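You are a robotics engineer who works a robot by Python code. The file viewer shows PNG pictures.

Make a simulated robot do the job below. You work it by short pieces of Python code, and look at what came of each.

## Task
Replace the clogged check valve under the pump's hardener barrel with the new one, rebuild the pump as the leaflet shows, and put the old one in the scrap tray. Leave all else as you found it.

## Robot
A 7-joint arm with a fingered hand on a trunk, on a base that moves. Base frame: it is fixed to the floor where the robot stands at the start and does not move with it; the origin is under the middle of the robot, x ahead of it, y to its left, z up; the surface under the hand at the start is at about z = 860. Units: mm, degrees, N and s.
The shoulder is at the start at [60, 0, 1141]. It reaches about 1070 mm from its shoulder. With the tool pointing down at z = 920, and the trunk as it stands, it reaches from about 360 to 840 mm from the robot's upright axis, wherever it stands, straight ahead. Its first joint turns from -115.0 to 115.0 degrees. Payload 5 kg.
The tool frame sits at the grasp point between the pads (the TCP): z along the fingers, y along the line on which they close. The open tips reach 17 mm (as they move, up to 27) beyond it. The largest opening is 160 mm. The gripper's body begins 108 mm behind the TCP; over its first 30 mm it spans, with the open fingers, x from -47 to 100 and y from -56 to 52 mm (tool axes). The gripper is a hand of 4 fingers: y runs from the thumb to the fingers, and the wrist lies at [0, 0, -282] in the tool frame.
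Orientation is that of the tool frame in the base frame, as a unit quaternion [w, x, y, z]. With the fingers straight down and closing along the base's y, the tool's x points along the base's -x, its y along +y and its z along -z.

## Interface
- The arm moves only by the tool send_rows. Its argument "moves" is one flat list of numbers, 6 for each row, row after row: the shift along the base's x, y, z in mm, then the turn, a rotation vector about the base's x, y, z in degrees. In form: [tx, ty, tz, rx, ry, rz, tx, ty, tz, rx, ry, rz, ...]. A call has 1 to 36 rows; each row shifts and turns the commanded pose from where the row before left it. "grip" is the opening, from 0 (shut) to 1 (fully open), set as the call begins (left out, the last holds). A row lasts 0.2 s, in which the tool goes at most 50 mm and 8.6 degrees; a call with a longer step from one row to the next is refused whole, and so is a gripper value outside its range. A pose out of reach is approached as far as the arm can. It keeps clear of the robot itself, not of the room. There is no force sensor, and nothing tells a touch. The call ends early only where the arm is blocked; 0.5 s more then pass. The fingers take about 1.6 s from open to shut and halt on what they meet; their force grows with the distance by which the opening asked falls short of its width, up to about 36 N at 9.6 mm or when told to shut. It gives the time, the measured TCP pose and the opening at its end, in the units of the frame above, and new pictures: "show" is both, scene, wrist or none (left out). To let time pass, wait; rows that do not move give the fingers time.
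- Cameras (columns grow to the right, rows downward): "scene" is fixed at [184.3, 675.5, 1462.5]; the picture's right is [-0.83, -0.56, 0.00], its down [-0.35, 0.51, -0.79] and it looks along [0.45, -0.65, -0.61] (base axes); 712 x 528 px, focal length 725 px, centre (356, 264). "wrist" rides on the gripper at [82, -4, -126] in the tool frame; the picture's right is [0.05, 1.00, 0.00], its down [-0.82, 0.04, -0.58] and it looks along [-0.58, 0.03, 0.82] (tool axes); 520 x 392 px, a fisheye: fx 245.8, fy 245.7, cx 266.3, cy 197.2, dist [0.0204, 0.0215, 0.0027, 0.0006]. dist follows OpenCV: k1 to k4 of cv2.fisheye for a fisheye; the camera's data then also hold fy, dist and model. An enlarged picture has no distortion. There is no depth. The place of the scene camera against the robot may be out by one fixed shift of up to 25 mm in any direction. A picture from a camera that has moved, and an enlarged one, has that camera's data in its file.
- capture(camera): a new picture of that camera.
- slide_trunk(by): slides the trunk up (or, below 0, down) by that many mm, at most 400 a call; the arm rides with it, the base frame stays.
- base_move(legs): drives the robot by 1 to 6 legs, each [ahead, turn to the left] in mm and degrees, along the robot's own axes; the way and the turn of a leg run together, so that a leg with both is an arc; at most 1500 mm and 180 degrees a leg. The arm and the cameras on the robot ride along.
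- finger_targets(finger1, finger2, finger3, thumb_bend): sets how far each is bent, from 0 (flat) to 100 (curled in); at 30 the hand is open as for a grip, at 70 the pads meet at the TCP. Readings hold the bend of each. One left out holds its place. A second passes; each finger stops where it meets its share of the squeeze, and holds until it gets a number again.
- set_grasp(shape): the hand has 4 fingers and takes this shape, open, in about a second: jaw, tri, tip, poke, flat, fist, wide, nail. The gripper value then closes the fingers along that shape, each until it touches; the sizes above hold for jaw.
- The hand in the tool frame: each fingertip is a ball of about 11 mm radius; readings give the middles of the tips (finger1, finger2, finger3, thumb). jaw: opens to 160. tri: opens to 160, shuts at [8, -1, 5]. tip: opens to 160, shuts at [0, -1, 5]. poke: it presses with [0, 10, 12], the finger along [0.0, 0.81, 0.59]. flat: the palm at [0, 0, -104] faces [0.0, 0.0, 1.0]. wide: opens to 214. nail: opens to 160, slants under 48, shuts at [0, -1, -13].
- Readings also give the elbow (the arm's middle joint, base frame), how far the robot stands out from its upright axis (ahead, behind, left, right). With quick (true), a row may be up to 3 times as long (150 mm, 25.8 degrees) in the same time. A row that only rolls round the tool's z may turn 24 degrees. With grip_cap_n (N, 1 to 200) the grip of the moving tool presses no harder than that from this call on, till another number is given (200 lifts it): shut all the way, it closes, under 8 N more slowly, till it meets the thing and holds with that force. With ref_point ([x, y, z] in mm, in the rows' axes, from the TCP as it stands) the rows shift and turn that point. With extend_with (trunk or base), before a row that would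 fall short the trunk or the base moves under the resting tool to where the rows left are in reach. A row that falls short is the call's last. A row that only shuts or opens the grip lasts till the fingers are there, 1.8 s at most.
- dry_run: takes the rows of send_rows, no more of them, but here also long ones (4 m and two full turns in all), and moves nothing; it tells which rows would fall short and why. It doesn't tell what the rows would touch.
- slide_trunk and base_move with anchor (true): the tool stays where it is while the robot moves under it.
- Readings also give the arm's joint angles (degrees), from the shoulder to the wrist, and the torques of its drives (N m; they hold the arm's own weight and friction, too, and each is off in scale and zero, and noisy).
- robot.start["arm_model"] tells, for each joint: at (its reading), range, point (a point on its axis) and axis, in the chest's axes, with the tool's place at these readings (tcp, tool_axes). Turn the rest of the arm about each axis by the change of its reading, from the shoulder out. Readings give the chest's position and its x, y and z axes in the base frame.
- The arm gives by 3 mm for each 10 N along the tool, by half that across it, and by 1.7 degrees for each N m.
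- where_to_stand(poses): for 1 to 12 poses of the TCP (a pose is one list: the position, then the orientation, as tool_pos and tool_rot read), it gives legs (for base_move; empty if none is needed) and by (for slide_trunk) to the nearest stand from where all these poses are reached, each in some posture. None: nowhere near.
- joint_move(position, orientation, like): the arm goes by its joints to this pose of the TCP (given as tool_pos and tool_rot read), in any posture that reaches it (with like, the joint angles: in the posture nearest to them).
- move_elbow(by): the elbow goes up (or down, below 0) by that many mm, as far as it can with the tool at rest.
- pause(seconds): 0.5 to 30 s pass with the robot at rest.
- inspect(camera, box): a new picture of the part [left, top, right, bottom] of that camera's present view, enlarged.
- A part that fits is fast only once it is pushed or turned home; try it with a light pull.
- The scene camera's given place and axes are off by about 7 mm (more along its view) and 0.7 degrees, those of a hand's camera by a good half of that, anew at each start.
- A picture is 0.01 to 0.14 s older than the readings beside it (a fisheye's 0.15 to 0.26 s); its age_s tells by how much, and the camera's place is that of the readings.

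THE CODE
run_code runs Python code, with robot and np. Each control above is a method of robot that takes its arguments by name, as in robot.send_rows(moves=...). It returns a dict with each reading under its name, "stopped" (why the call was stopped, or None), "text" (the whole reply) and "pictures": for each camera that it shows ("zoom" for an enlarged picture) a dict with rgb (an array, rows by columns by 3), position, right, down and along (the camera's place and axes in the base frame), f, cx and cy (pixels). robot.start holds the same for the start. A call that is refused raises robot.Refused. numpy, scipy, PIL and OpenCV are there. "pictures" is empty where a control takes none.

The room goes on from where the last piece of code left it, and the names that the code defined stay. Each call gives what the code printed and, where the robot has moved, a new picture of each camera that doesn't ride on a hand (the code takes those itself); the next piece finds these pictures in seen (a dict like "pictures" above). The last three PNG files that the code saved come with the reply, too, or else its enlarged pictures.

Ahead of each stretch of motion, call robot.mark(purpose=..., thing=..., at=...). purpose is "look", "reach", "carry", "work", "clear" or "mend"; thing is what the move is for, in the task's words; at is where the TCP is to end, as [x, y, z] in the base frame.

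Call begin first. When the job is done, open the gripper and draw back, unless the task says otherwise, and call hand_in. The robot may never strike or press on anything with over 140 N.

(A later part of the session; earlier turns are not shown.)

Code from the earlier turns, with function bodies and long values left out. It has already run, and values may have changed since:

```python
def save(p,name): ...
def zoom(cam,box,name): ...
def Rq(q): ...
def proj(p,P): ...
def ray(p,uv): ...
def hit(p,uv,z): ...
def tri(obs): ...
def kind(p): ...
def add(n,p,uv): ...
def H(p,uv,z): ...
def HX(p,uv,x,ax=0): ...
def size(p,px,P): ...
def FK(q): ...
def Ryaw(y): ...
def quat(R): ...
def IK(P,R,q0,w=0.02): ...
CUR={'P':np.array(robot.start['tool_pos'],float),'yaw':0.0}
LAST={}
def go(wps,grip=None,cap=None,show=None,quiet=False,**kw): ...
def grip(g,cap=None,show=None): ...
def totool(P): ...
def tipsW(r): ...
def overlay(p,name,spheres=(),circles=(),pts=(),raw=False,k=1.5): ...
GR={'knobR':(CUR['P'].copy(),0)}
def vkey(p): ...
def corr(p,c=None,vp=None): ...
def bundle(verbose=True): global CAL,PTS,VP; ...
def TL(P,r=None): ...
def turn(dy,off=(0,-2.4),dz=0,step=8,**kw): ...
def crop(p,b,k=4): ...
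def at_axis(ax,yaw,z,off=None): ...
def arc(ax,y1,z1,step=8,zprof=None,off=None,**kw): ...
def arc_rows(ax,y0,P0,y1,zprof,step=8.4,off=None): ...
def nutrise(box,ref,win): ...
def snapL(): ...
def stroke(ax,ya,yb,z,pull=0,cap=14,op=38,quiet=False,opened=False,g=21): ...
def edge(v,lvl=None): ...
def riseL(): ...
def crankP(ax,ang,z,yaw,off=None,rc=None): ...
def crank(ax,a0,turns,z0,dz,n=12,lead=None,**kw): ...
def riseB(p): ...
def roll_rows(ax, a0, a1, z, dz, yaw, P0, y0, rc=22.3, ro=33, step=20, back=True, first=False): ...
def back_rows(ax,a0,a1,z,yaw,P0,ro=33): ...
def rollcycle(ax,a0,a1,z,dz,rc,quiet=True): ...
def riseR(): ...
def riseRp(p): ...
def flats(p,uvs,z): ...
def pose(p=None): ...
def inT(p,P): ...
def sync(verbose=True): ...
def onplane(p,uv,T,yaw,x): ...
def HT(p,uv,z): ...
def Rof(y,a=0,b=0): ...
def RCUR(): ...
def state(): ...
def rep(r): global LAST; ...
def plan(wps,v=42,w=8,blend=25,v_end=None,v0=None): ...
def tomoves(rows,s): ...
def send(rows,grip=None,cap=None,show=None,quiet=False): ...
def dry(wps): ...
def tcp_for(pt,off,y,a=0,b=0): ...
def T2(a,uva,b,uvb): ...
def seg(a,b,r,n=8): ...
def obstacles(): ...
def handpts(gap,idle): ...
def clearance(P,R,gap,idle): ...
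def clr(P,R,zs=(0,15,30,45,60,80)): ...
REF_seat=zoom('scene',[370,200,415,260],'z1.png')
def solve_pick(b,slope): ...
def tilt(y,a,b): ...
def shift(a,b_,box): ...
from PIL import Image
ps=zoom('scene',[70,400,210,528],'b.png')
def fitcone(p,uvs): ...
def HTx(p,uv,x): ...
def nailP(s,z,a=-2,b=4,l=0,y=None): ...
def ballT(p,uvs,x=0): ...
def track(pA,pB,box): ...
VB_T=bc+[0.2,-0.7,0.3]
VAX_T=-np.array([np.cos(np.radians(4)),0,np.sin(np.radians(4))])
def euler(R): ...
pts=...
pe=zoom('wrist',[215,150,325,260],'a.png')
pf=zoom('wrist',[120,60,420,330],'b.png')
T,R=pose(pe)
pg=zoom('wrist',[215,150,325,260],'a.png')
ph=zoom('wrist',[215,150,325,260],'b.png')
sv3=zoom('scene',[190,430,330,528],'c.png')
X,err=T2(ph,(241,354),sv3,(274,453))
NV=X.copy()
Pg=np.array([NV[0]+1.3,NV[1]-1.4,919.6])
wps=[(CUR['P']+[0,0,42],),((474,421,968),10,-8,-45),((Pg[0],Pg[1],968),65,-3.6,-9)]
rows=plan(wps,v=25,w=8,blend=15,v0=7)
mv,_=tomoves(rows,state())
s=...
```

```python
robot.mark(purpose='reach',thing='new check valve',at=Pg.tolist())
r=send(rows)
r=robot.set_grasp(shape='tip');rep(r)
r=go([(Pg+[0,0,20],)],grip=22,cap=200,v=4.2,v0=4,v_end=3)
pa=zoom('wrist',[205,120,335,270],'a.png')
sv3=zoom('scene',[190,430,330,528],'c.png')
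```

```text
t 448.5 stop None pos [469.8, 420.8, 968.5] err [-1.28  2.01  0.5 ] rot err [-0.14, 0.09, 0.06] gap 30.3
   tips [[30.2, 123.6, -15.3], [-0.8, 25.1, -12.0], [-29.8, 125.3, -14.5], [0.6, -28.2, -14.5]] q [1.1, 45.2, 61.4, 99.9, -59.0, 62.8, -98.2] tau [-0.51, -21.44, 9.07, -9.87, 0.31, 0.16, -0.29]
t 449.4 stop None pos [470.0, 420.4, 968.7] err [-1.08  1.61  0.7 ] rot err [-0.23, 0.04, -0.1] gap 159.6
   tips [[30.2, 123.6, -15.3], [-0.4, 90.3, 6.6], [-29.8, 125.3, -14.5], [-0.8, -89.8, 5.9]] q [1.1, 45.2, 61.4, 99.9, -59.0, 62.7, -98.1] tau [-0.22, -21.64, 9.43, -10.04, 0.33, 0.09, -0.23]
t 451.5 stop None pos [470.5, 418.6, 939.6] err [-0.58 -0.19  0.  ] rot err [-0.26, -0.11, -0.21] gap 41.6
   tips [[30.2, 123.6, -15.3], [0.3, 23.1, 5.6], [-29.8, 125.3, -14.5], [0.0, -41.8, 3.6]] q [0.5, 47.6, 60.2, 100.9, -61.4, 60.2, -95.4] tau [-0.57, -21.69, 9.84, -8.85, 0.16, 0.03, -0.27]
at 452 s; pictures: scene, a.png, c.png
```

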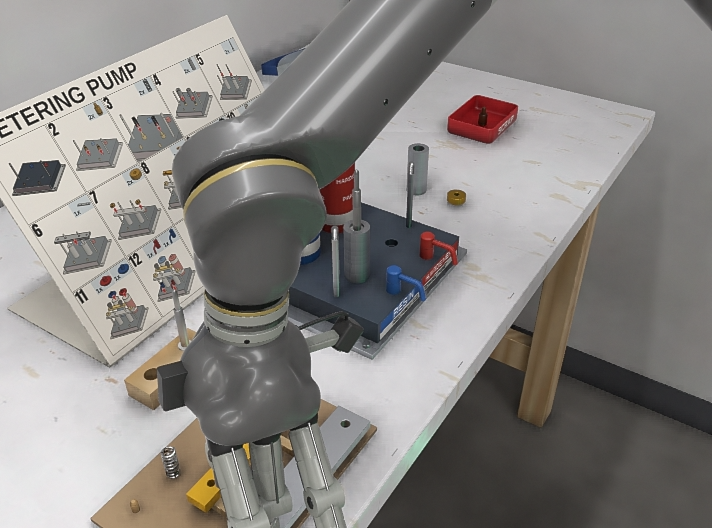

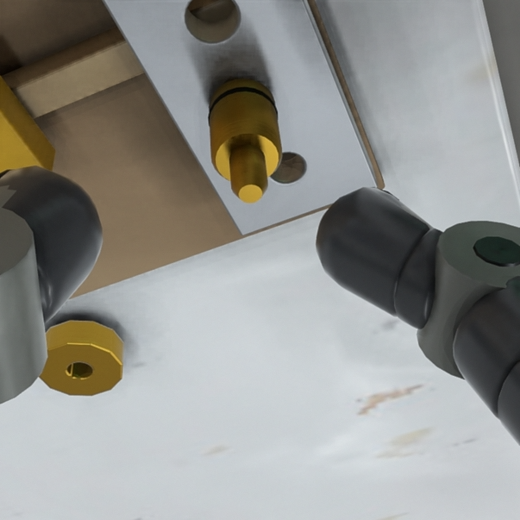

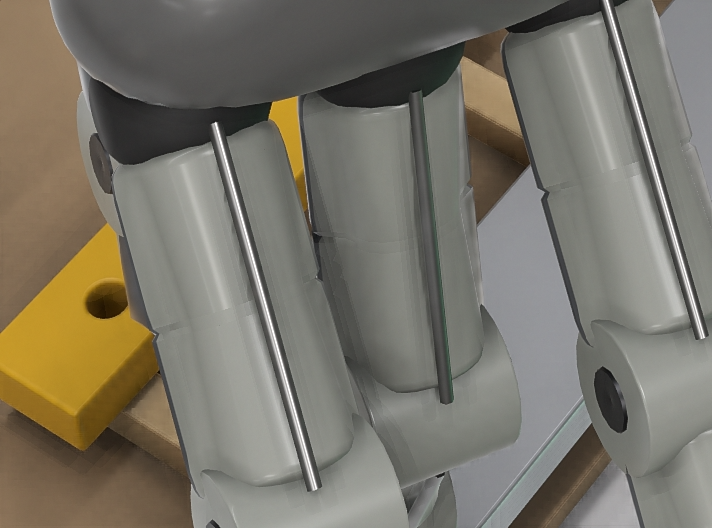

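```python
tp=H(pa,(251,193),919.3);print(tp,H(pa,(246,157),907.8),pose(pa)[0],CUR['P'])
print(T2(pa,(251,193),ph,(241,354)))
Pg=tcp_for([tp[0],tp[1],919.3-4.8],[0,1,5],65,-3.6,-9);print(Pg)
```

```text
[469.29 422.51 919.3 ] [469.31 421.52 907.8 ] [470.84 419.31 940.83] [471.08 418.79 939.6 ]
(array([469.42, 421.29, 919.59]), [0.8, 0.8])
[470.15 421.25 919.37]
at 452 s; pictures: none, as the robot has not moved
```

```python
Pg=tcp_for([469.3,421.0,919.3-4.6],[0,1,5],65,-3.6,-9);print(Pg)
r=go([(Pg+[0,0,8],),(Pg,)],v=7,v0=5,v_end=2.5,blend=3)
pa=zoom('wrist',[205,140,325,260],'a.png')
print(LAST['bend'])
```

```text
[470.16 419.75 919.57]
t 453.4 stop None pos [469.5, 420.3, 921.1] err [-0.66  0.55  1.53] rot err [-0.27, -0.12, -0.11] gap 21.8
   tips [[30.1, 122.1, -12.2], [-0.1, 20.6, 5.9], [-29.8, 125.3, -14.5], [0.6, -24.1, 4.1]] q [-0.5, 49.0, 58.6, 101.4, -62.3, 58.0, -93.7] tau [-0.76, -21.66, 10.2, -9.66, 0.34, 0.02, -0.15]
[3.0, 65.0, 1.0, 64.0]
at 453 s; pictures: scene, a.png
```

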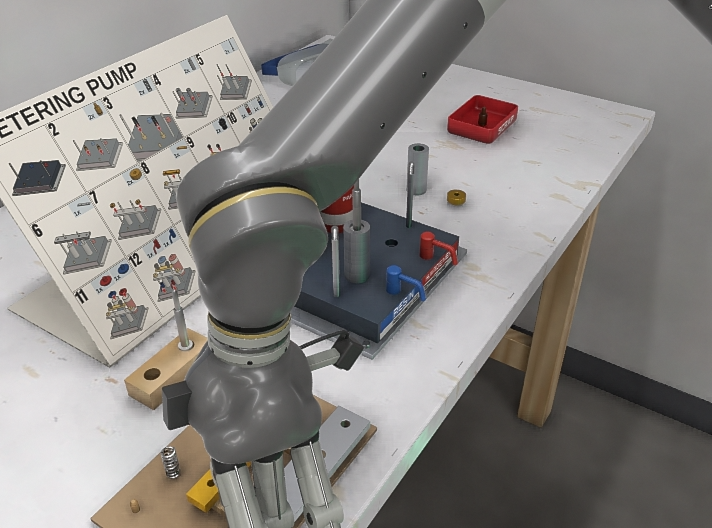

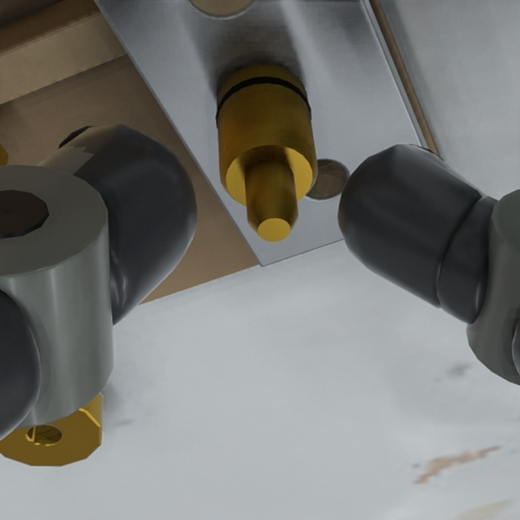

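```python
print(ballT(pa,[(135,127),(170,152),(192,185),(196,215),(185,250)]),ballT(pa,[(385,148),(360,163),(341,195),(340,220),(355,252)]))
print(pose(pa)[0])
tp=H(pa,(274,229),919.3);sh=H(pa,(271,180),907.8);print(tp,sh,inT(pa,tp),inT(pa,sh))
print(np.linalg.norm(H(pa,(224,180),907.8)-H(pa,(317,180),907.8)))
```

```text
(array([  0.  , -23.65,   3.86]), np.float64(13.211006097004432)) (array([ 0.  , 22.21,  7.52]), np.float64(10.155942989636577))
[470.45 420.27 919.83]
[468.94 421.   919.3 ] [468.76 421.25 907.8 ] [0.06 1.64 0.63] [ 1.65  1.19 12.01]
14.863329141766604
at 453 s; pictures: none, as the robot has not moved
```

```python
d=RCUR().apply([0.6,0.5,0]);d[2]=-0.2
r=send(np.array([np.r_[d,0],np.zeros(4),np.zeros(4),np.zeros(4),np.zeros(4)]),grip=0,cap=9)
pb=zoom('wrist',[205,140,325,260],'a.png')
GR['new']=state().copy()
robot.mark(purpose='carry',thing='new check valve',at=[590,-11.5,923])
r=go([(CUR['P']+[0,0,12],)],v=6,v0=3,v_end=4)
pc=zoom('wrist',[205,140,325,260],'b.png');print(track(pb,pc,(235,70,300,240)))
```

```text
t 455.7 stop None pos [468.9, 419.0, 921.9] err [-0.56 -0.42  2.53] rot err [-0.27, -0.12, -0.11] gap 3.4
   tips [[30.0, 101.3, 1.1], [0.6, 11.0, 5.8], [-31.1, 105.0, -0.7], [0.3, -16.2, 4.8]] q [-0.4, 48.9, 58.7, 101.6, -62.3, 57.9, -93.6] tau [-0.12, -20.43, 9.66, -8.72, 0.46, 0.17, -0.18]
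t 456.6 stop None pos [469.6, 418.9, 932.5] err [ 0.14 -0.52  1.13] rot err [-0.27, -0.12, -0.11] gap 3.4
   tips [[29.7, 103.5, -0.5], [0.6, 11.0, 5.8], [-31.1, 105.0, -0.7], [0.3, -16.2, 4.8]] q [0.0, 48.0, 59.4, 101.3, -61.6, 59.0, -94.6] tau [-0.97, -21.61, 9.83, -10.21, 0.41, 0.16, -0.26]
(np.float32(0.75), np.float32(-0.17), 0.862)
at 457 s; pictures: scene, a.png, b.png
```

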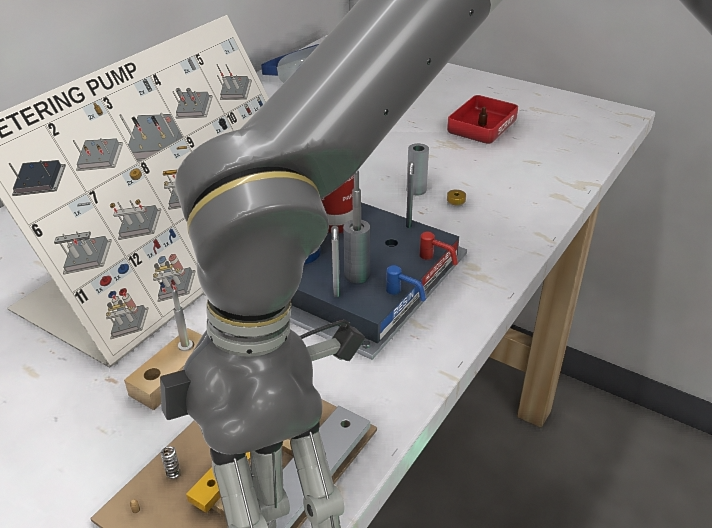

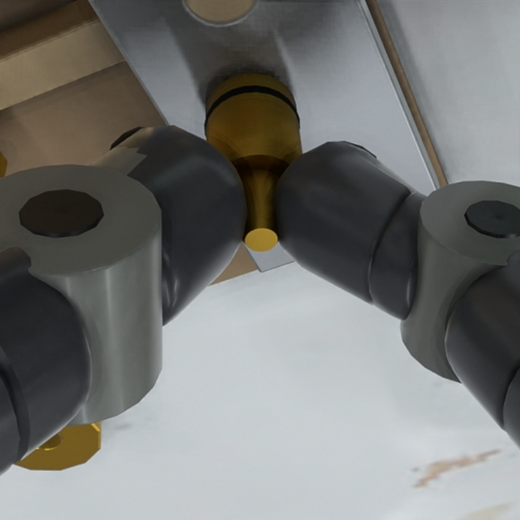

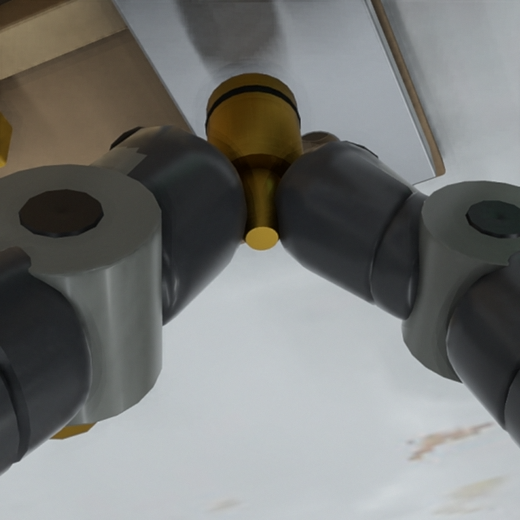

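```python
Ps=np.array([590.3,-11.9,923.5])
print(clr(Ps,Rof(65,-3.6,-9)))
wps=[((475,410,990),),((545,220,1108),),((590,-5,1108),),((590.3,-11.9,1040),),((590.3,-11.9,945),)]
rows=plan(wps,v=32,blend=40,v0=8,v_end=6)
mv,_=tomoves(rows,state());print(len(rows),robot.dry_run(moves=mv)['text'])
r=send(rows)
pd=zoom('wrist',[205,140,325,260],'a.png');print(track(pb,pd,(235,70,300,240)))
sv3=zoom('scene',[360,195,425,260],'b.png')
```

```text
(1.6, (6, 24), 0, 'idle30', 'pipe')
25 every row is in reach
fingertips at the last pose, as now bent (base frame): [[483.0, 4.0, 948.0], [580.0, -6.0, 940.0], [507.0, 58.0, 957.0], [604.0, -18.0, 940.0]]
t 462.1 stop None pos [590.4, -12.2, 943.1] err [ 0.1 -0.3 -1.9] rot err [-0.23, 0.03, -0.04] gap 2.3
   tips [[30.1, 100.3, 2.0], [-0.6, 11.3, 6.8], [-30.3, 100.3, 2.1], [0.3, -16.2, 4.8]] q [54.0, 49.0, 66.3, 104.9, -60.4, 67.3, -146.1] tau [-0.72, -20.12, 9.92, -9.22, 0.39, 0.27, -0.14]
(np.float32(2.31), np.float32(0.12), 0.543)
at 462 s; pictures: scene, a.png, b.png
```

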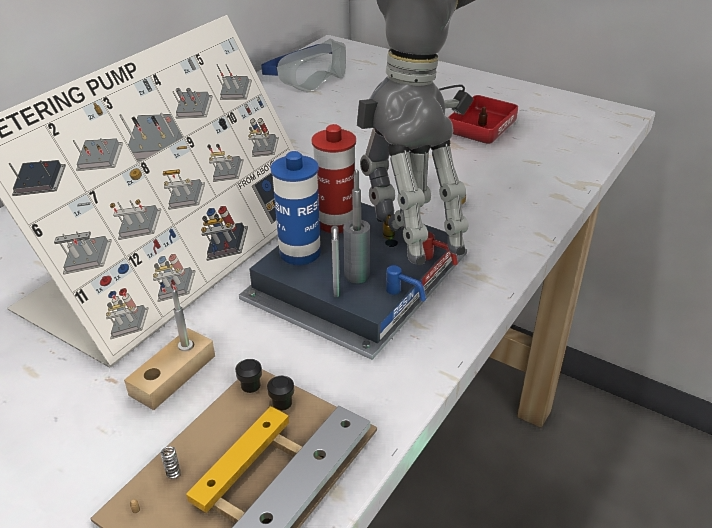

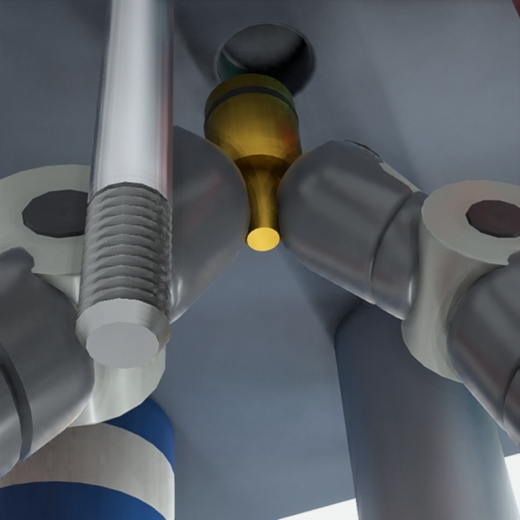

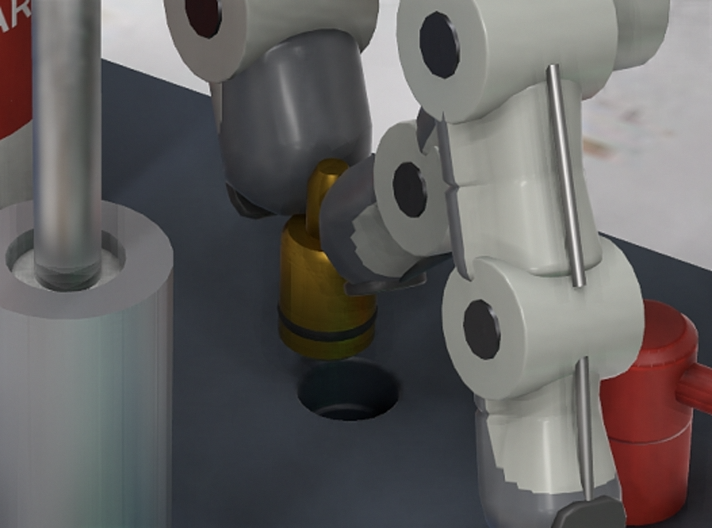

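```python
hs=H(sv3,(348,390),900);hw=H(pd,(266,62),900);hh,e_=T2(pd,(266,62),sv3,(348,390));print('hole',hs,hw,hh,e_)
tp,e_=T2(pd,(263,239),sv3,(333,166));print('tip',tp,e_)
# O-ring centre: midpoints of its widest silhouette
oc,e_=T2(pd,(252.5,121),sv3,(327.5,316));print('oring',oc,e_)
overlay(pd,'a.png',circles=[(hh,9),(oc,8.4)],pts=[tp,oc]);overlay(sv3,'b.png',circles=[(hh,9),(oc,8.4)],pts=[tp,oc])
```

```text
hole [589.56 -10.08 900.  ] [589.86 -10.74 900.  ] [589.89 -10.52 899.63] [0.1, 0.1]
tip [593.4   -9.42 943.4 ] [0.2, 0.2]
oring [593.64  -9.42 913.79] [0.1, 0.1]
at 462 s; pictures: a.png, b.png
```

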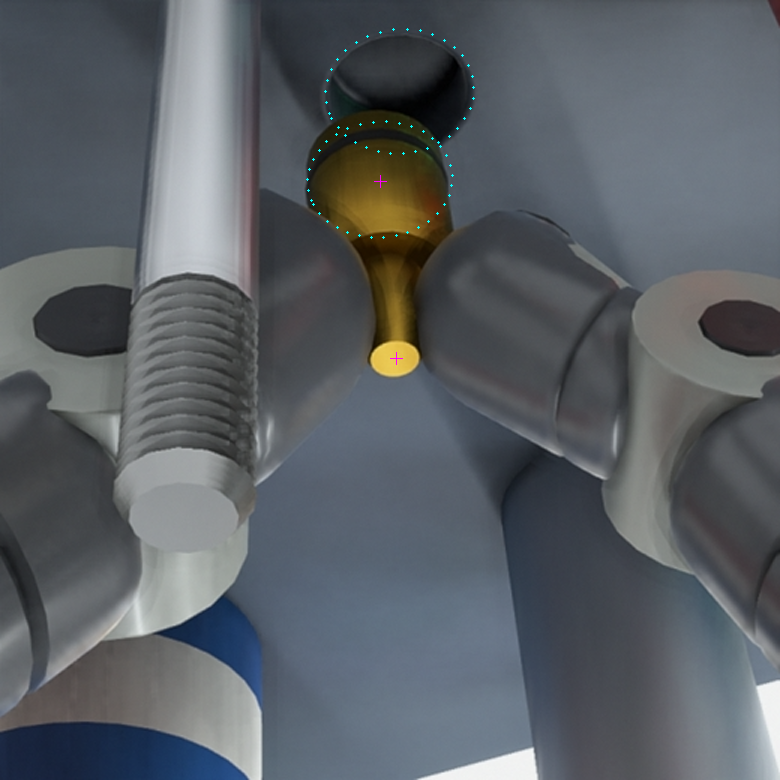

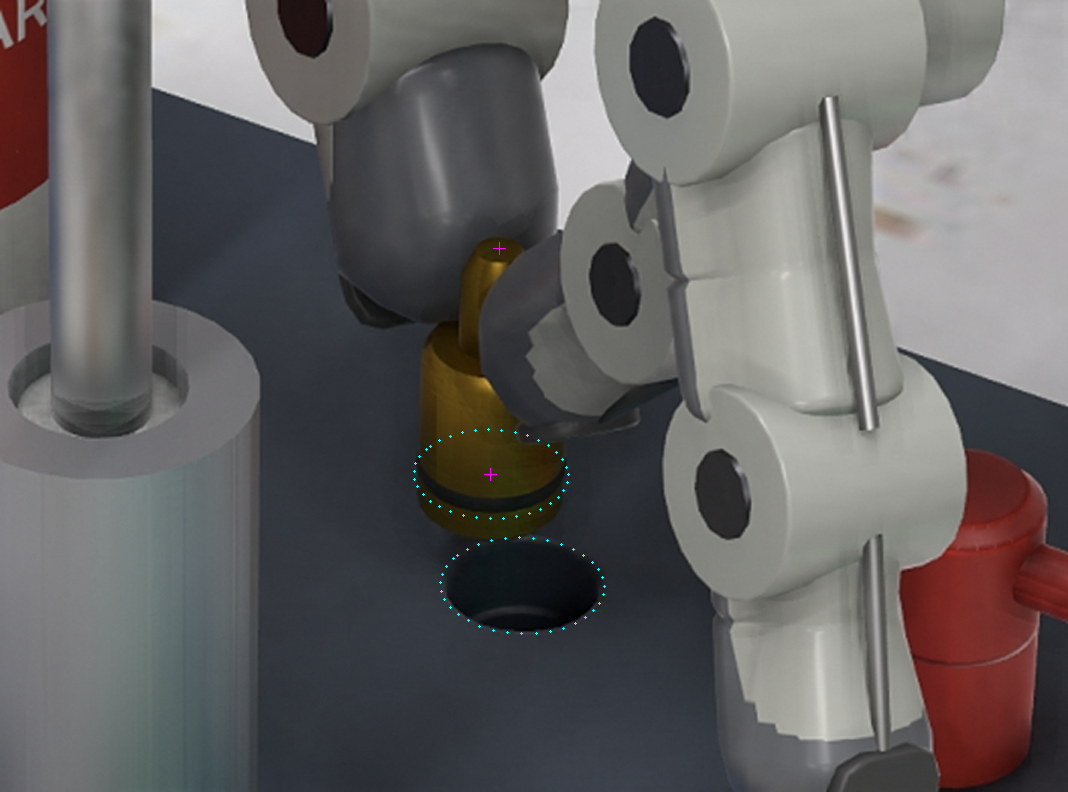

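```python
r=go([(CUR['P']+[-3.0,-0.9,-2.5],),(CUR['P']+[-3.7,-1.1,-7.5],)],v=3,v0=3,v_end=2,blend=2)
pd=zoom('wrist',[225,135,305,215],'a.png')
sv3=zoom('scene',[370,212,412,254],'b.png')
```

```text
t 463.2 stop None pos [586.2, -13.1, 937.6] err [-0.4 -0.1  0.1] rot err [-0.17, -0.05, -0.2] gap 3.0
   tips [[29.6, 105.1, -1.2], [-0.6, 11.3, 6.8], [-30.3, 104.4, -0.3], [0.3, -16.2, 4.8]] q [54.4, 49.1, 66.0, 106.1, -60.5, 66.0, -145.3] tau [-0.21, -20.26, 10.69, -8.28, 0.51, 0.34, -0.23]
at 463 s; pictures: scene, a.png, b.png
```

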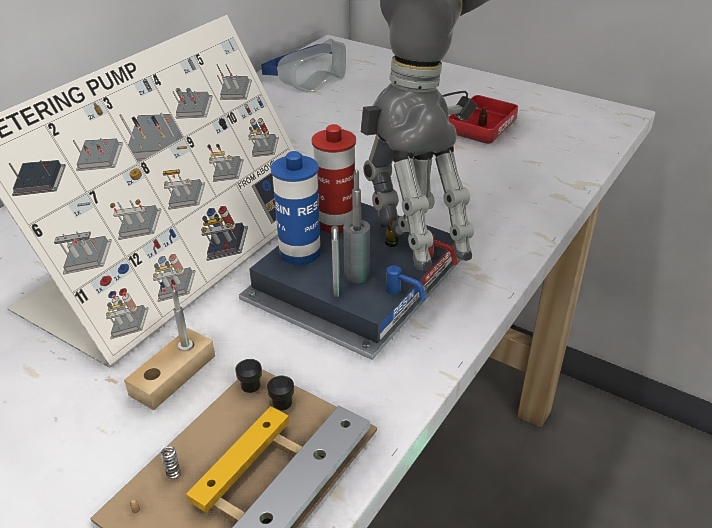

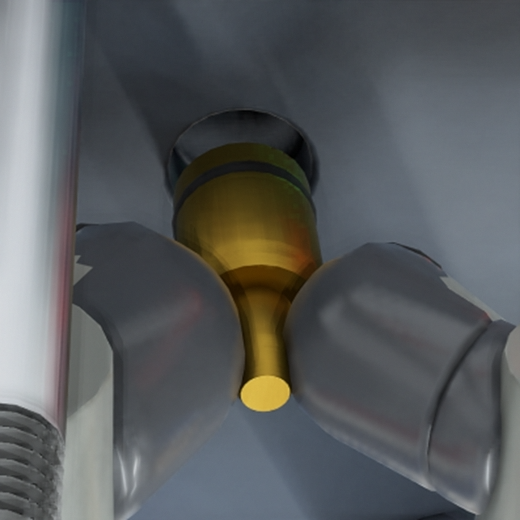

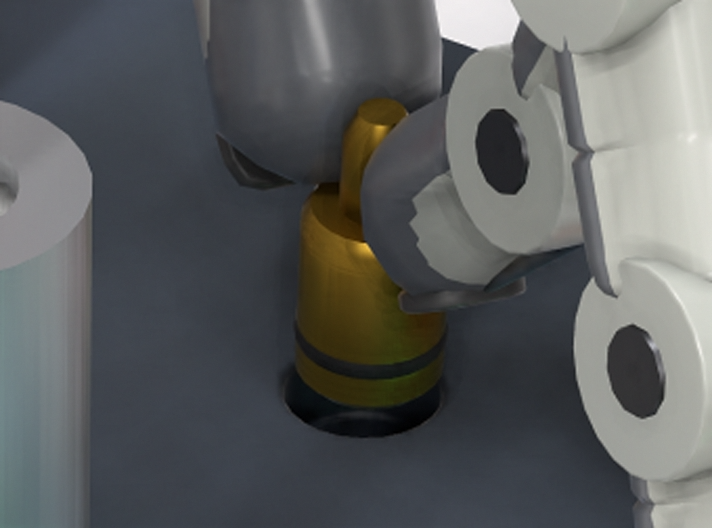

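```python
from scipy.optimize import least_squares
def fitcirc(obs,x0,fixr=None):
    # obs: list of (pic,[uv...]); horizontal circle centre xyz, r
    def f(v):
        r=fixr or v[3];o=[]
        for p,uvs in obs:
            for uv in uvs:
                X=H(p,uv,v[2]);o.append(np.hypot(X[0]-v[0],X[1]-v[1])-r)
        return np.array(o)
    s=least_squares(f,x0);return s.x,np.abs(s.fun).max()
print(fitcirc([(pd,[(166,172),(174,143),(200,119),(243,109),(285,119),(311,143),(320,172)]),(sv3,[(285,398),(297,417),(325,431),(363,437),(400,432),(430,417),(441,398)])],[589.5,-10.5,900,8.5]))
print(fitcirc([(pd,[(174,214),(183,194),(205,176),(243,167),(280,176),(303,194),(315,216)]),(sv3,[(295,333),(306,352),(335,367),(370,372),(405,368),(435,353),(446,336)])],[589.5,-10.5,908,8.3]))
print(T2(pd,(265,393),sv3,(382,110)))
```

```text
(array([588.98, -10.97, 900.3 ,   9.39]), np.float64(1.7335504893300389))
(array([588.88, -10.44, 908.28,   8.22]), np.float64(0.2962579578492752))
(array([588.04, -10.45, 936.1 ]), [0.4, 0.4])
at 463 s; pictures: none, as the robot has not moved
```

```python
robot.mark(purpose='work',thing='new check valve',at=(CUR['P']+[0,0,-13.5]).tolist())
r=go([(CUR['P']+[0,-0.1,-13.6],)],v=2.5,v0=2,v_end=1.5)
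pd=zoom('wrist',[225,135,305,215],'a.png')
sv3=zoom('scene',[370,212,412,254],'b.png')
```

```text
t 464.8 stop None pos [586.2, -13.2, 925.2] err [-0.4 -0.1  1.3] rot err [-0.17, -0.06, -0.11] gap 3.1
   tips [[29.6, 105.1, -1.2], [-0.6, 11.3, 6.8], [-30.3, 104.4, -0.3], [0.3, -16.2, 4.8]] q [53.7, 50.0, 64.9, 106.4, -61.1, 64.6, -144.4] tau [0.2, -19.87, 9.94, -8.99, 0.43, 0.54, -0.14]
at 465 s; pictures: scene, a.png, b.png
```

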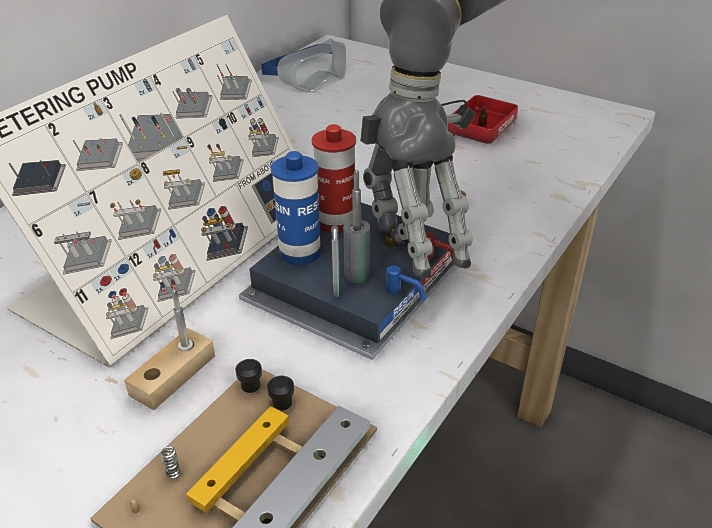

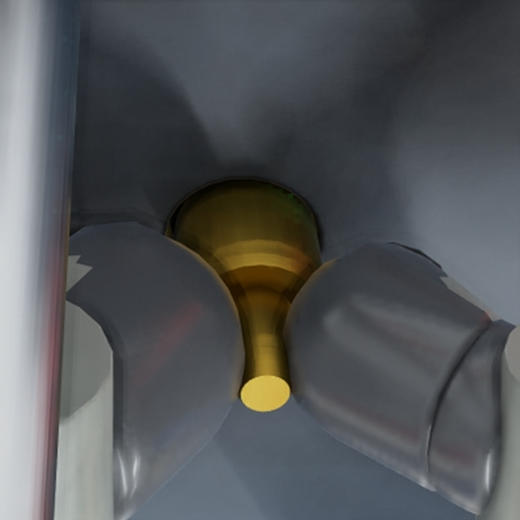

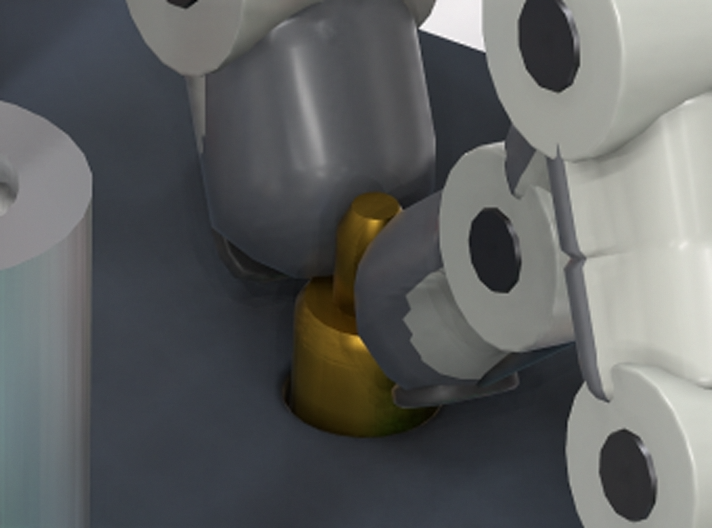

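```python
X,e_=T2(pd,(265,393),sv3,(375,206));print(X,e_)
pn=zoom('scene',[370,200,415,260],'a.png')
Image.fromarray(np.hstack([REF_seat['rgb'],pn['rgb']]).astype(np.uint8)).save('b.png')
print(proj(corr(pn),X))
```

```text
[588.35 -10.48 923.67] [0.6, 0.6]
[[359.51 252.08]]
at 465 s; pictures: a.png, b.png
```

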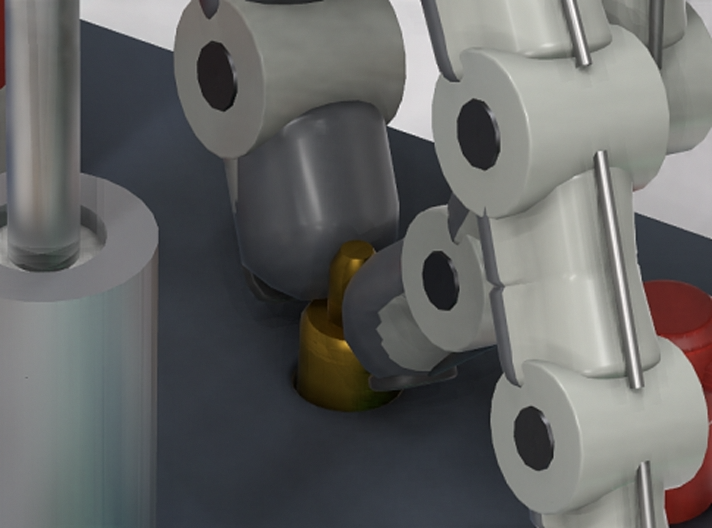

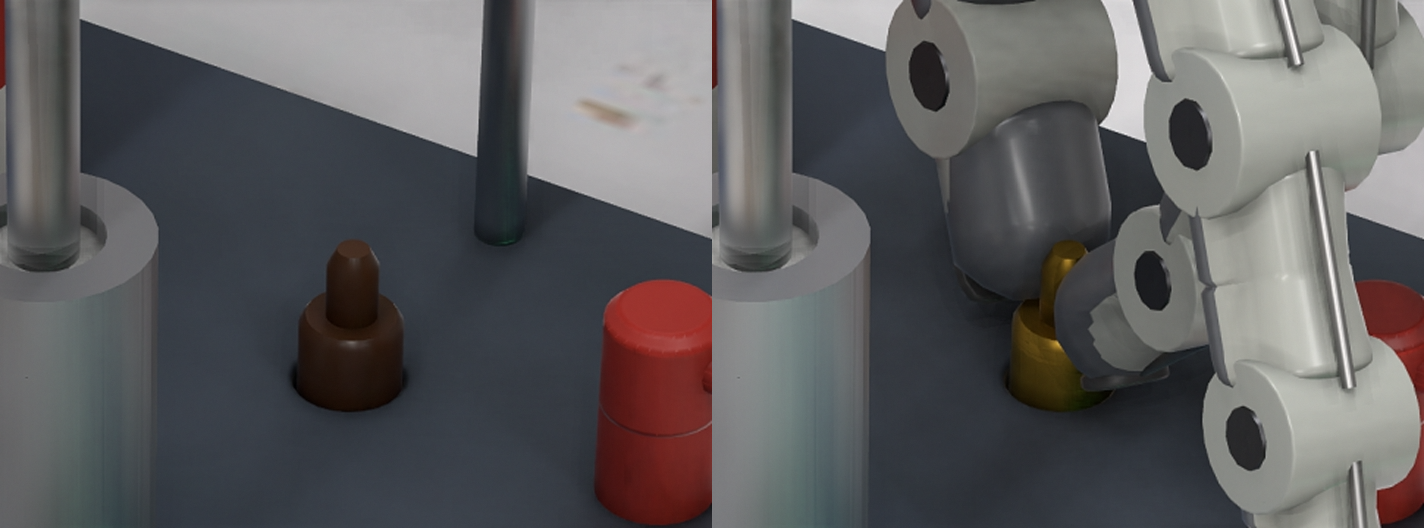

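```python
robot.mark(purpose='clear',thing='new check valve',at=[588,-12,1095])
r=grip(22)
r=go([(CUR['P']+[1,0.5,40],)],v=20,v0=5,v_end=15,quiet=True)
pn=zoom('scene',[370,200,415,260],'a.png')
Image.fromarray(np.hstack([REF_seat['rgb'],pn['rgb']]).astype(np.uint8)).save('b.png')
robot.mark(purpose='reach',thing='spring',at=[585.6,400.2,899.9])
wps=[((589,-12,1100),),((586,330,1100),57,-3.6,-2),((585.6,400.2,990),55,-3.6,0),((585.6,400.2,925),)]
r=go(wps,grip=26,v=42,blend=35,v_end=8)
pa=zoom('wrist',[205,110,335,260],'a.png')
sv3=zoom('scene',[120,410,220,510],'c.png')
```

```text
t 466.3 stop None pos [586.9, -13.1, 924.7] err [0.3 0.  0.8] rot err [-0.17, -0.06, -0.11] gap 22.1
   tips [[29.3, 125.4, -14.7], [0.6, 23.0, 6.1], [-30.1, 120.1, -10.8], [0.3, -23.9, 4.1]] q [53.7, 50.1, 64.8, 106.4, -61.2, 64.5, -144.4] tau [-0.3, -21.02, 10.05, -8.15, 0.53, 0.24, -0.13]
t 471.6 stop None pos [585.4, 400.7, 924.5] err [-0.2  0.5 -0.5] rot err [-0.12, 0.26, -0.07] gap 26.9
   tips [[29.3, 125.4, -14.7], [-0.4, 23.8, 5.3], [-29.6, 124.2, -14.1], [0.8, -25.4, 4.0]] q [-6.3, 59.7, 54.1, 74.1, -67.9, 82.2, -107.4] tau [0.16, -28.81, 10.44, -9.44, 0.42, 0.38, -0.2]
at 472 s; pictures: scene, b.png, a.png, c.png
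```

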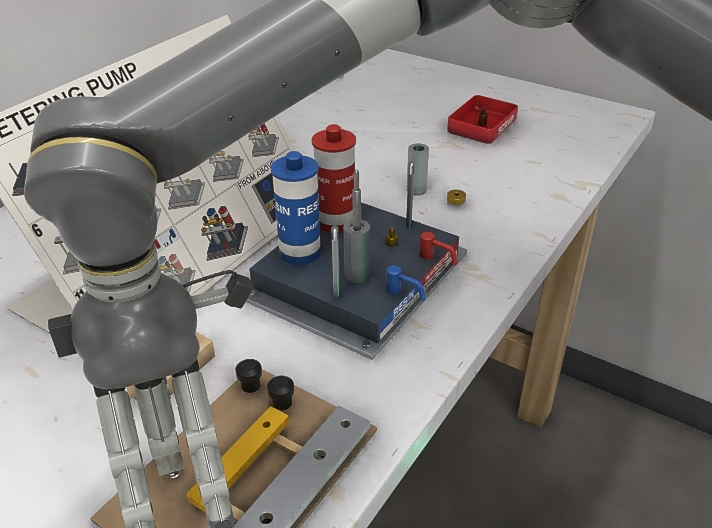

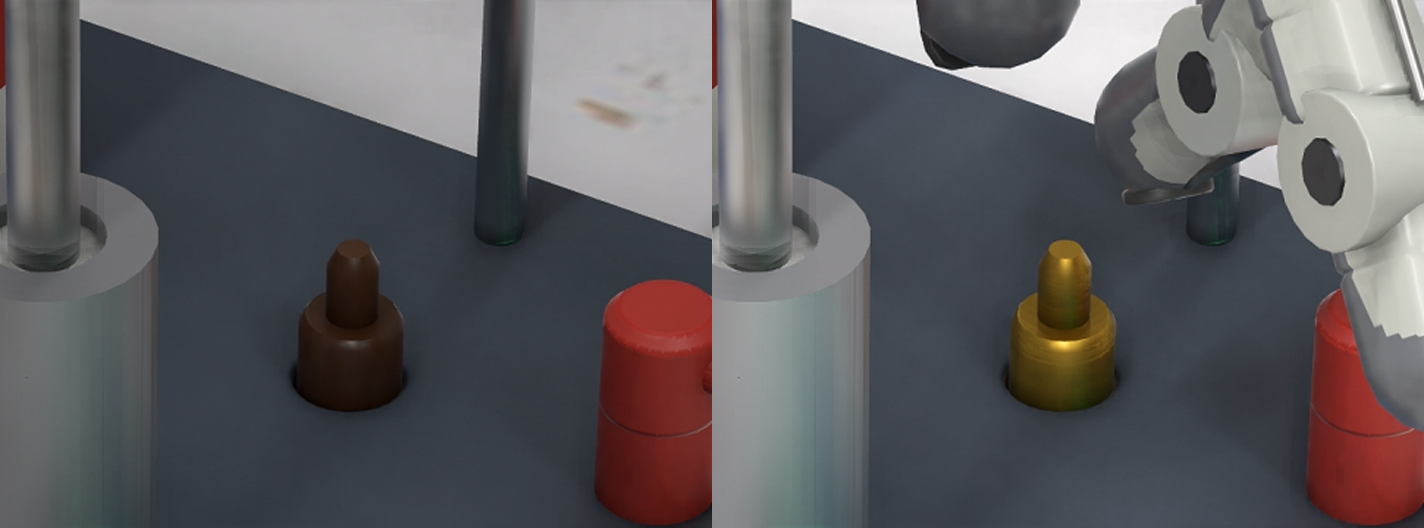

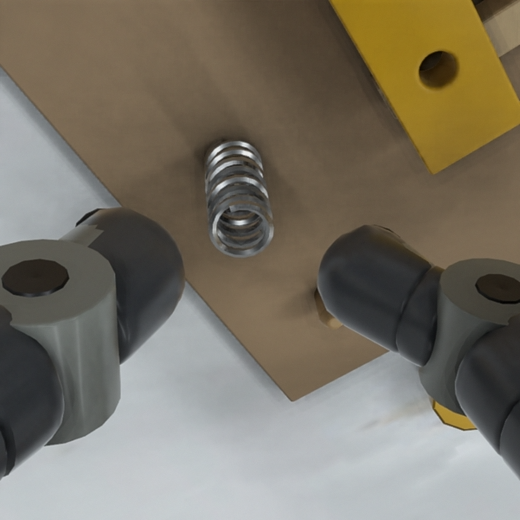

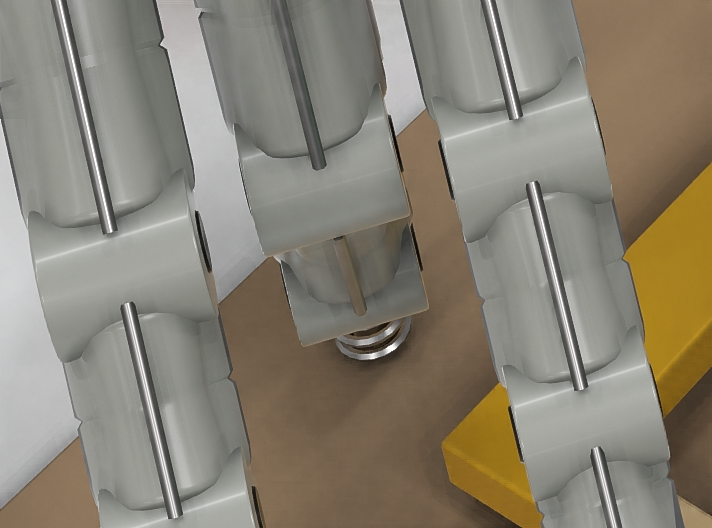

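```python
X,e_=T2(pa,(241,230),ps,(472,218));print(X,e_,H(pa,(241,230),902),pose(pa)[0],CUR['P'])
print(H(pa,(235,166),867.5))
top=H(pa,(241,230),902)
Pg=tcp_for([top[0],top[1],895],[0,0.7,5],55,-3.6,0)+(CUR['P']-pose(pa)[0])*[1,1,0]*0.5;print(Pg)
r=go([(Pg+[0,0,10],),(Pg,)],v=8,v0=6,v_end=3,blend=3)
pa=zoom('wrist',[205,130,335,260],'a.png')
print(inT(pa,H(pa,(262,250),902)))
```

```text
[585.14 402.25 899.62] [0.3, 0.3] [584.81 401.17 902.  ] [585.87 401.49 924.06] [585.6 400.2 925. ]
[585.1  402.96 867.5 ]
[585.51 399.94 899.95]
t 473.1 stop None pos [585.5, 399.4, 900.1] err [-0.01 -0.54  0.15] rot err [-0.12, 0.26, -0.07] gap 26.9
   tips [[29.3, 125.4, -14.7], [-0.4, 23.8, 5.3], [-29.6, 124.2, -14.1], [0.8, -25.4, 4.0]] q [-6.0, 61.7, 54.2, 74.9, -69.2, 80.1, -105.8] tau [-0.15, -28.08, 10.1, -9.28, 0.29, 0.25, -0.11]
[ 2.75  3.03 -2.52]
at 473 s; pictures: scene, a.png
```

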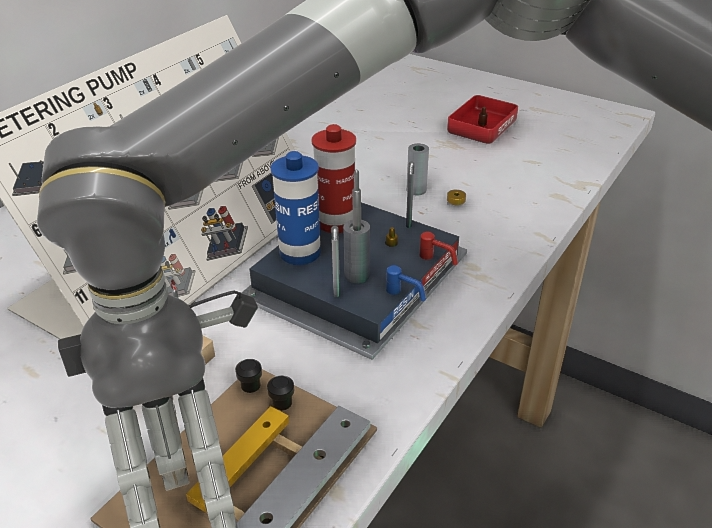

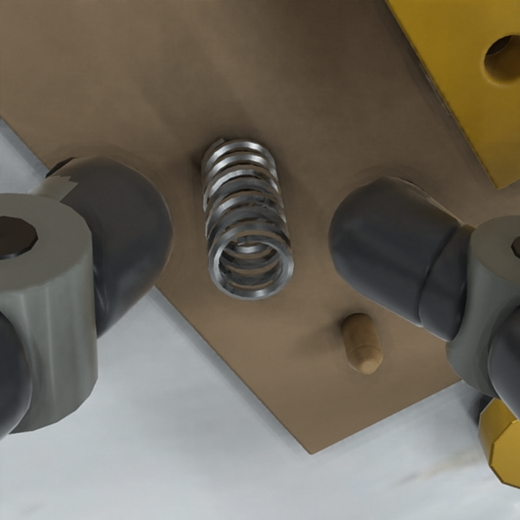

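```python
X,e_=T2(pa,(251,265),ps,(472,218));print(X,e_,inT(pa,X),inT(pa,H(pa,(251,265),900.5)),inT(pa,H(pa,(238,170),867.5)),pose(pa)[0])
print(ballT(pa,[(110,157),(145,176),(167,208),(172,240),(160,272)]),ballT(pa,[(375,180),(348,195),(331,222),(331,252),(347,280)]))
```

```text
[584.73 402.29 899.83] [0.1, 0.1] [-1.69  1.57 -0.45] [-1.28  1.5  -1.13] [-2.27 -0.64 31.79] [585.02 400.02 899.28]
(array([  0.  , -24.78,   4.52]), np.float64(12.835429890918467)) (array([ 0.  , 25.11,  6.84]), np.float64(10.121309876737174))
at 473 s; pictures: none, as the robot has not moved
```

```python
d=RCUR().apply([-1.6,0,0]);d[2]=-0.5
r=send(np.array([np.r_[d,0]]+[np.zeros(4)]*4),grip=5,cap=6)
pb=zoom('wrist',[205,130,335,260],'a.png')
robot.mark(purpose='carry',thing='spring',at=[589,-10.5,945])
r=go([(CUR['P']+[0,0,24],)],v=8,v0=3,v_end=6)
pc=zoom('wrist',[205,130,335,260],'b.png');print(track(pb,pc,(225,150,275,295)))
```

```text
t 474.6 stop None pos [585.4, 400.8, 898.9] err [-1.02 -0.46 -0.55] rot err [-0.12, 0.26, -0.07] gap 13.7
   tips [[29.7, 110.3, -4.0], [0.6, 14.5, 4.9], [-30.3, 113.8, -5.9], [0.5, -18.3, 2.7]] q [-6.2, 61.9, 54.1, 74.4, -69.2, 80.2, -105.9] tau [0.46, -29.2, 10.24, -9.03, 0.36, 0.42, -0.24]
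t 476.1 stop None pos [584.4, 401.2, 923.6] err [-2.02 -0.06  0.15] rot err [-0.12, 0.26, -0.07] gap 13.7
   tips [[30.2, 95.1, 4.4], [0.6, 14.5, 4.9], [-30.5, 95.0, 4.1], [0.5, -18.3, 2.7]] q [-6.2, 59.9, 54.5, 74.0, -68.3, 82.4, -107.4] tau [-1.22, -28.68, 10.04, -9.8, 0.48, 0.52, -0.2]
(np.float32(0.34), np.float32(0.14), 0.876)
at 476 s; pictures: scene, a.png, b.png
```

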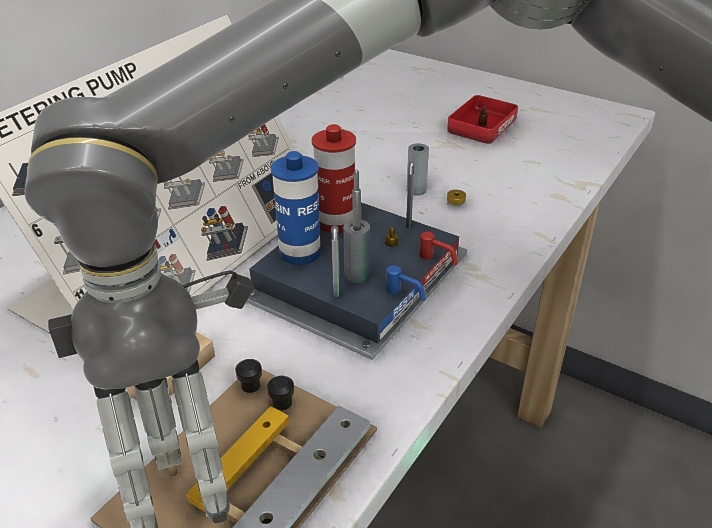

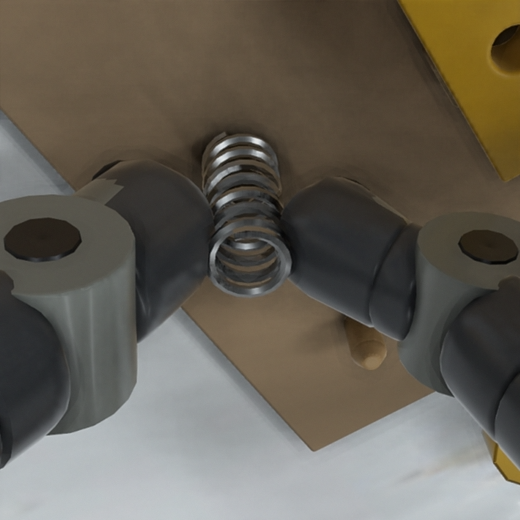

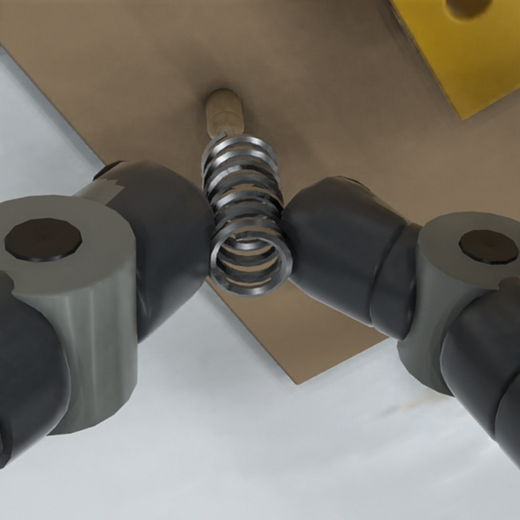

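```python
wps=[((586,395,990),),((587,250,1105),),((588.5,-10.8,1105),),((588.3,-11.2,1030),),((588.3,-11.2,961),)]
r=go(wps,v=36,blend=35,v0=10,v_end=6)
pd=zoom('wrist',[205,130,335,260],'a.png');print(track(pb,pd,(225,150,275,295)))
sv3=zoom('scene',[365,195,420,250],'b.png')
```

```text
t 480.8 stop None pos [589.8, -11.5, 959.8] err [ 1.5 -0.3 -1.2] rot err [-0.12, 0.26, -0.07] gap 13.7
   tips [[30.2, 95.1, 4.4], [0.6, 14.5, 4.9], [-30.5, 95.0, 4.1], [0.5, -18.3, 2.7]] q [45.6, 43.7, 60.0, 101.7, -60.1, 74.0, -137.2] tau [0.47, -20.7, 9.26, -9.63, 0.44, 0.51, -0.19]
(np.float32(-0.76), np.float32(1.11), 0.459)
at 481 s; pictures: scene, a.png, b.png
```

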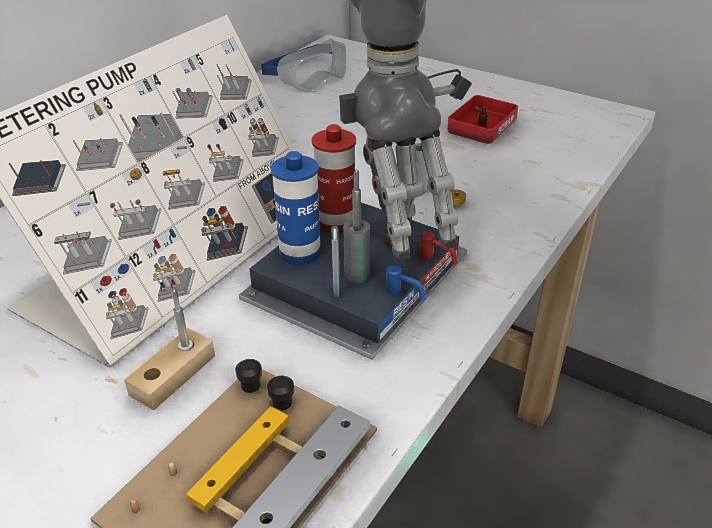

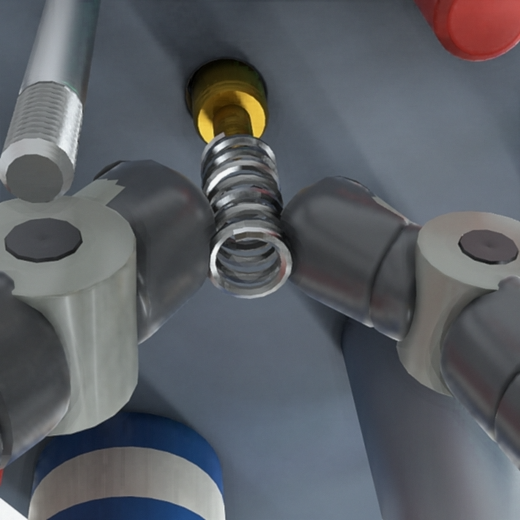

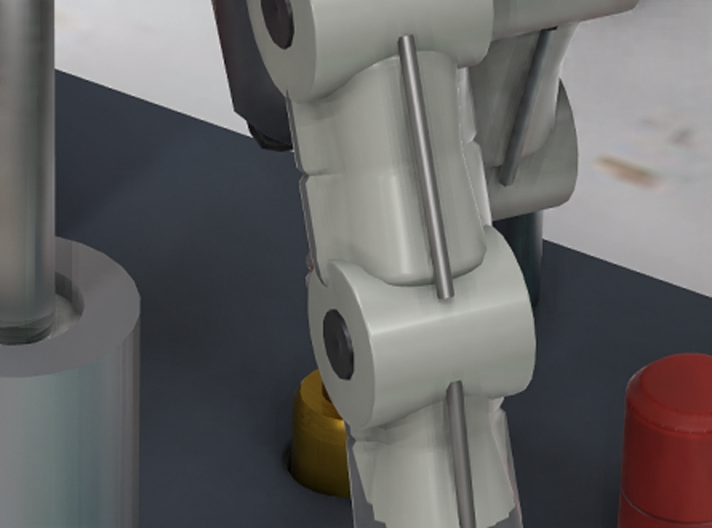

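```python
T,R=pose(pd);print(T)
sh=H(pd,(231,118),911.3);ho=H(pd,(227,92),900);print(sh,ho)
sb=inT(pb,H(pb,(240,167),867.8));print(sb,T+R.apply(sb))
print(np.linalg.norm(H(pb,(201,167),867.8)-H(pb,(279,167),867.8)),np.linalg.norm(H(pd,(186,92),900)-H(pd,(268,92),900)))
S=T+R.apply(sb)
overlay(pd,'a.png',circles=[(sh,6.8),(np.r_[sh[:2],900],8.5),(S,7.3),(np.r_[sh[:2],923.3],2.4)],k=2)
```

```text
[589.08 -11.01 960.89]
[588.1  -10.52 911.3 ] [587.94 -11.15 900.  ]
[-1.73 -0.28 32.05] [588.45  -8.67 928.88]
15.133843840041415 17.817397324964038
at 481 s; pictures: a.png
```

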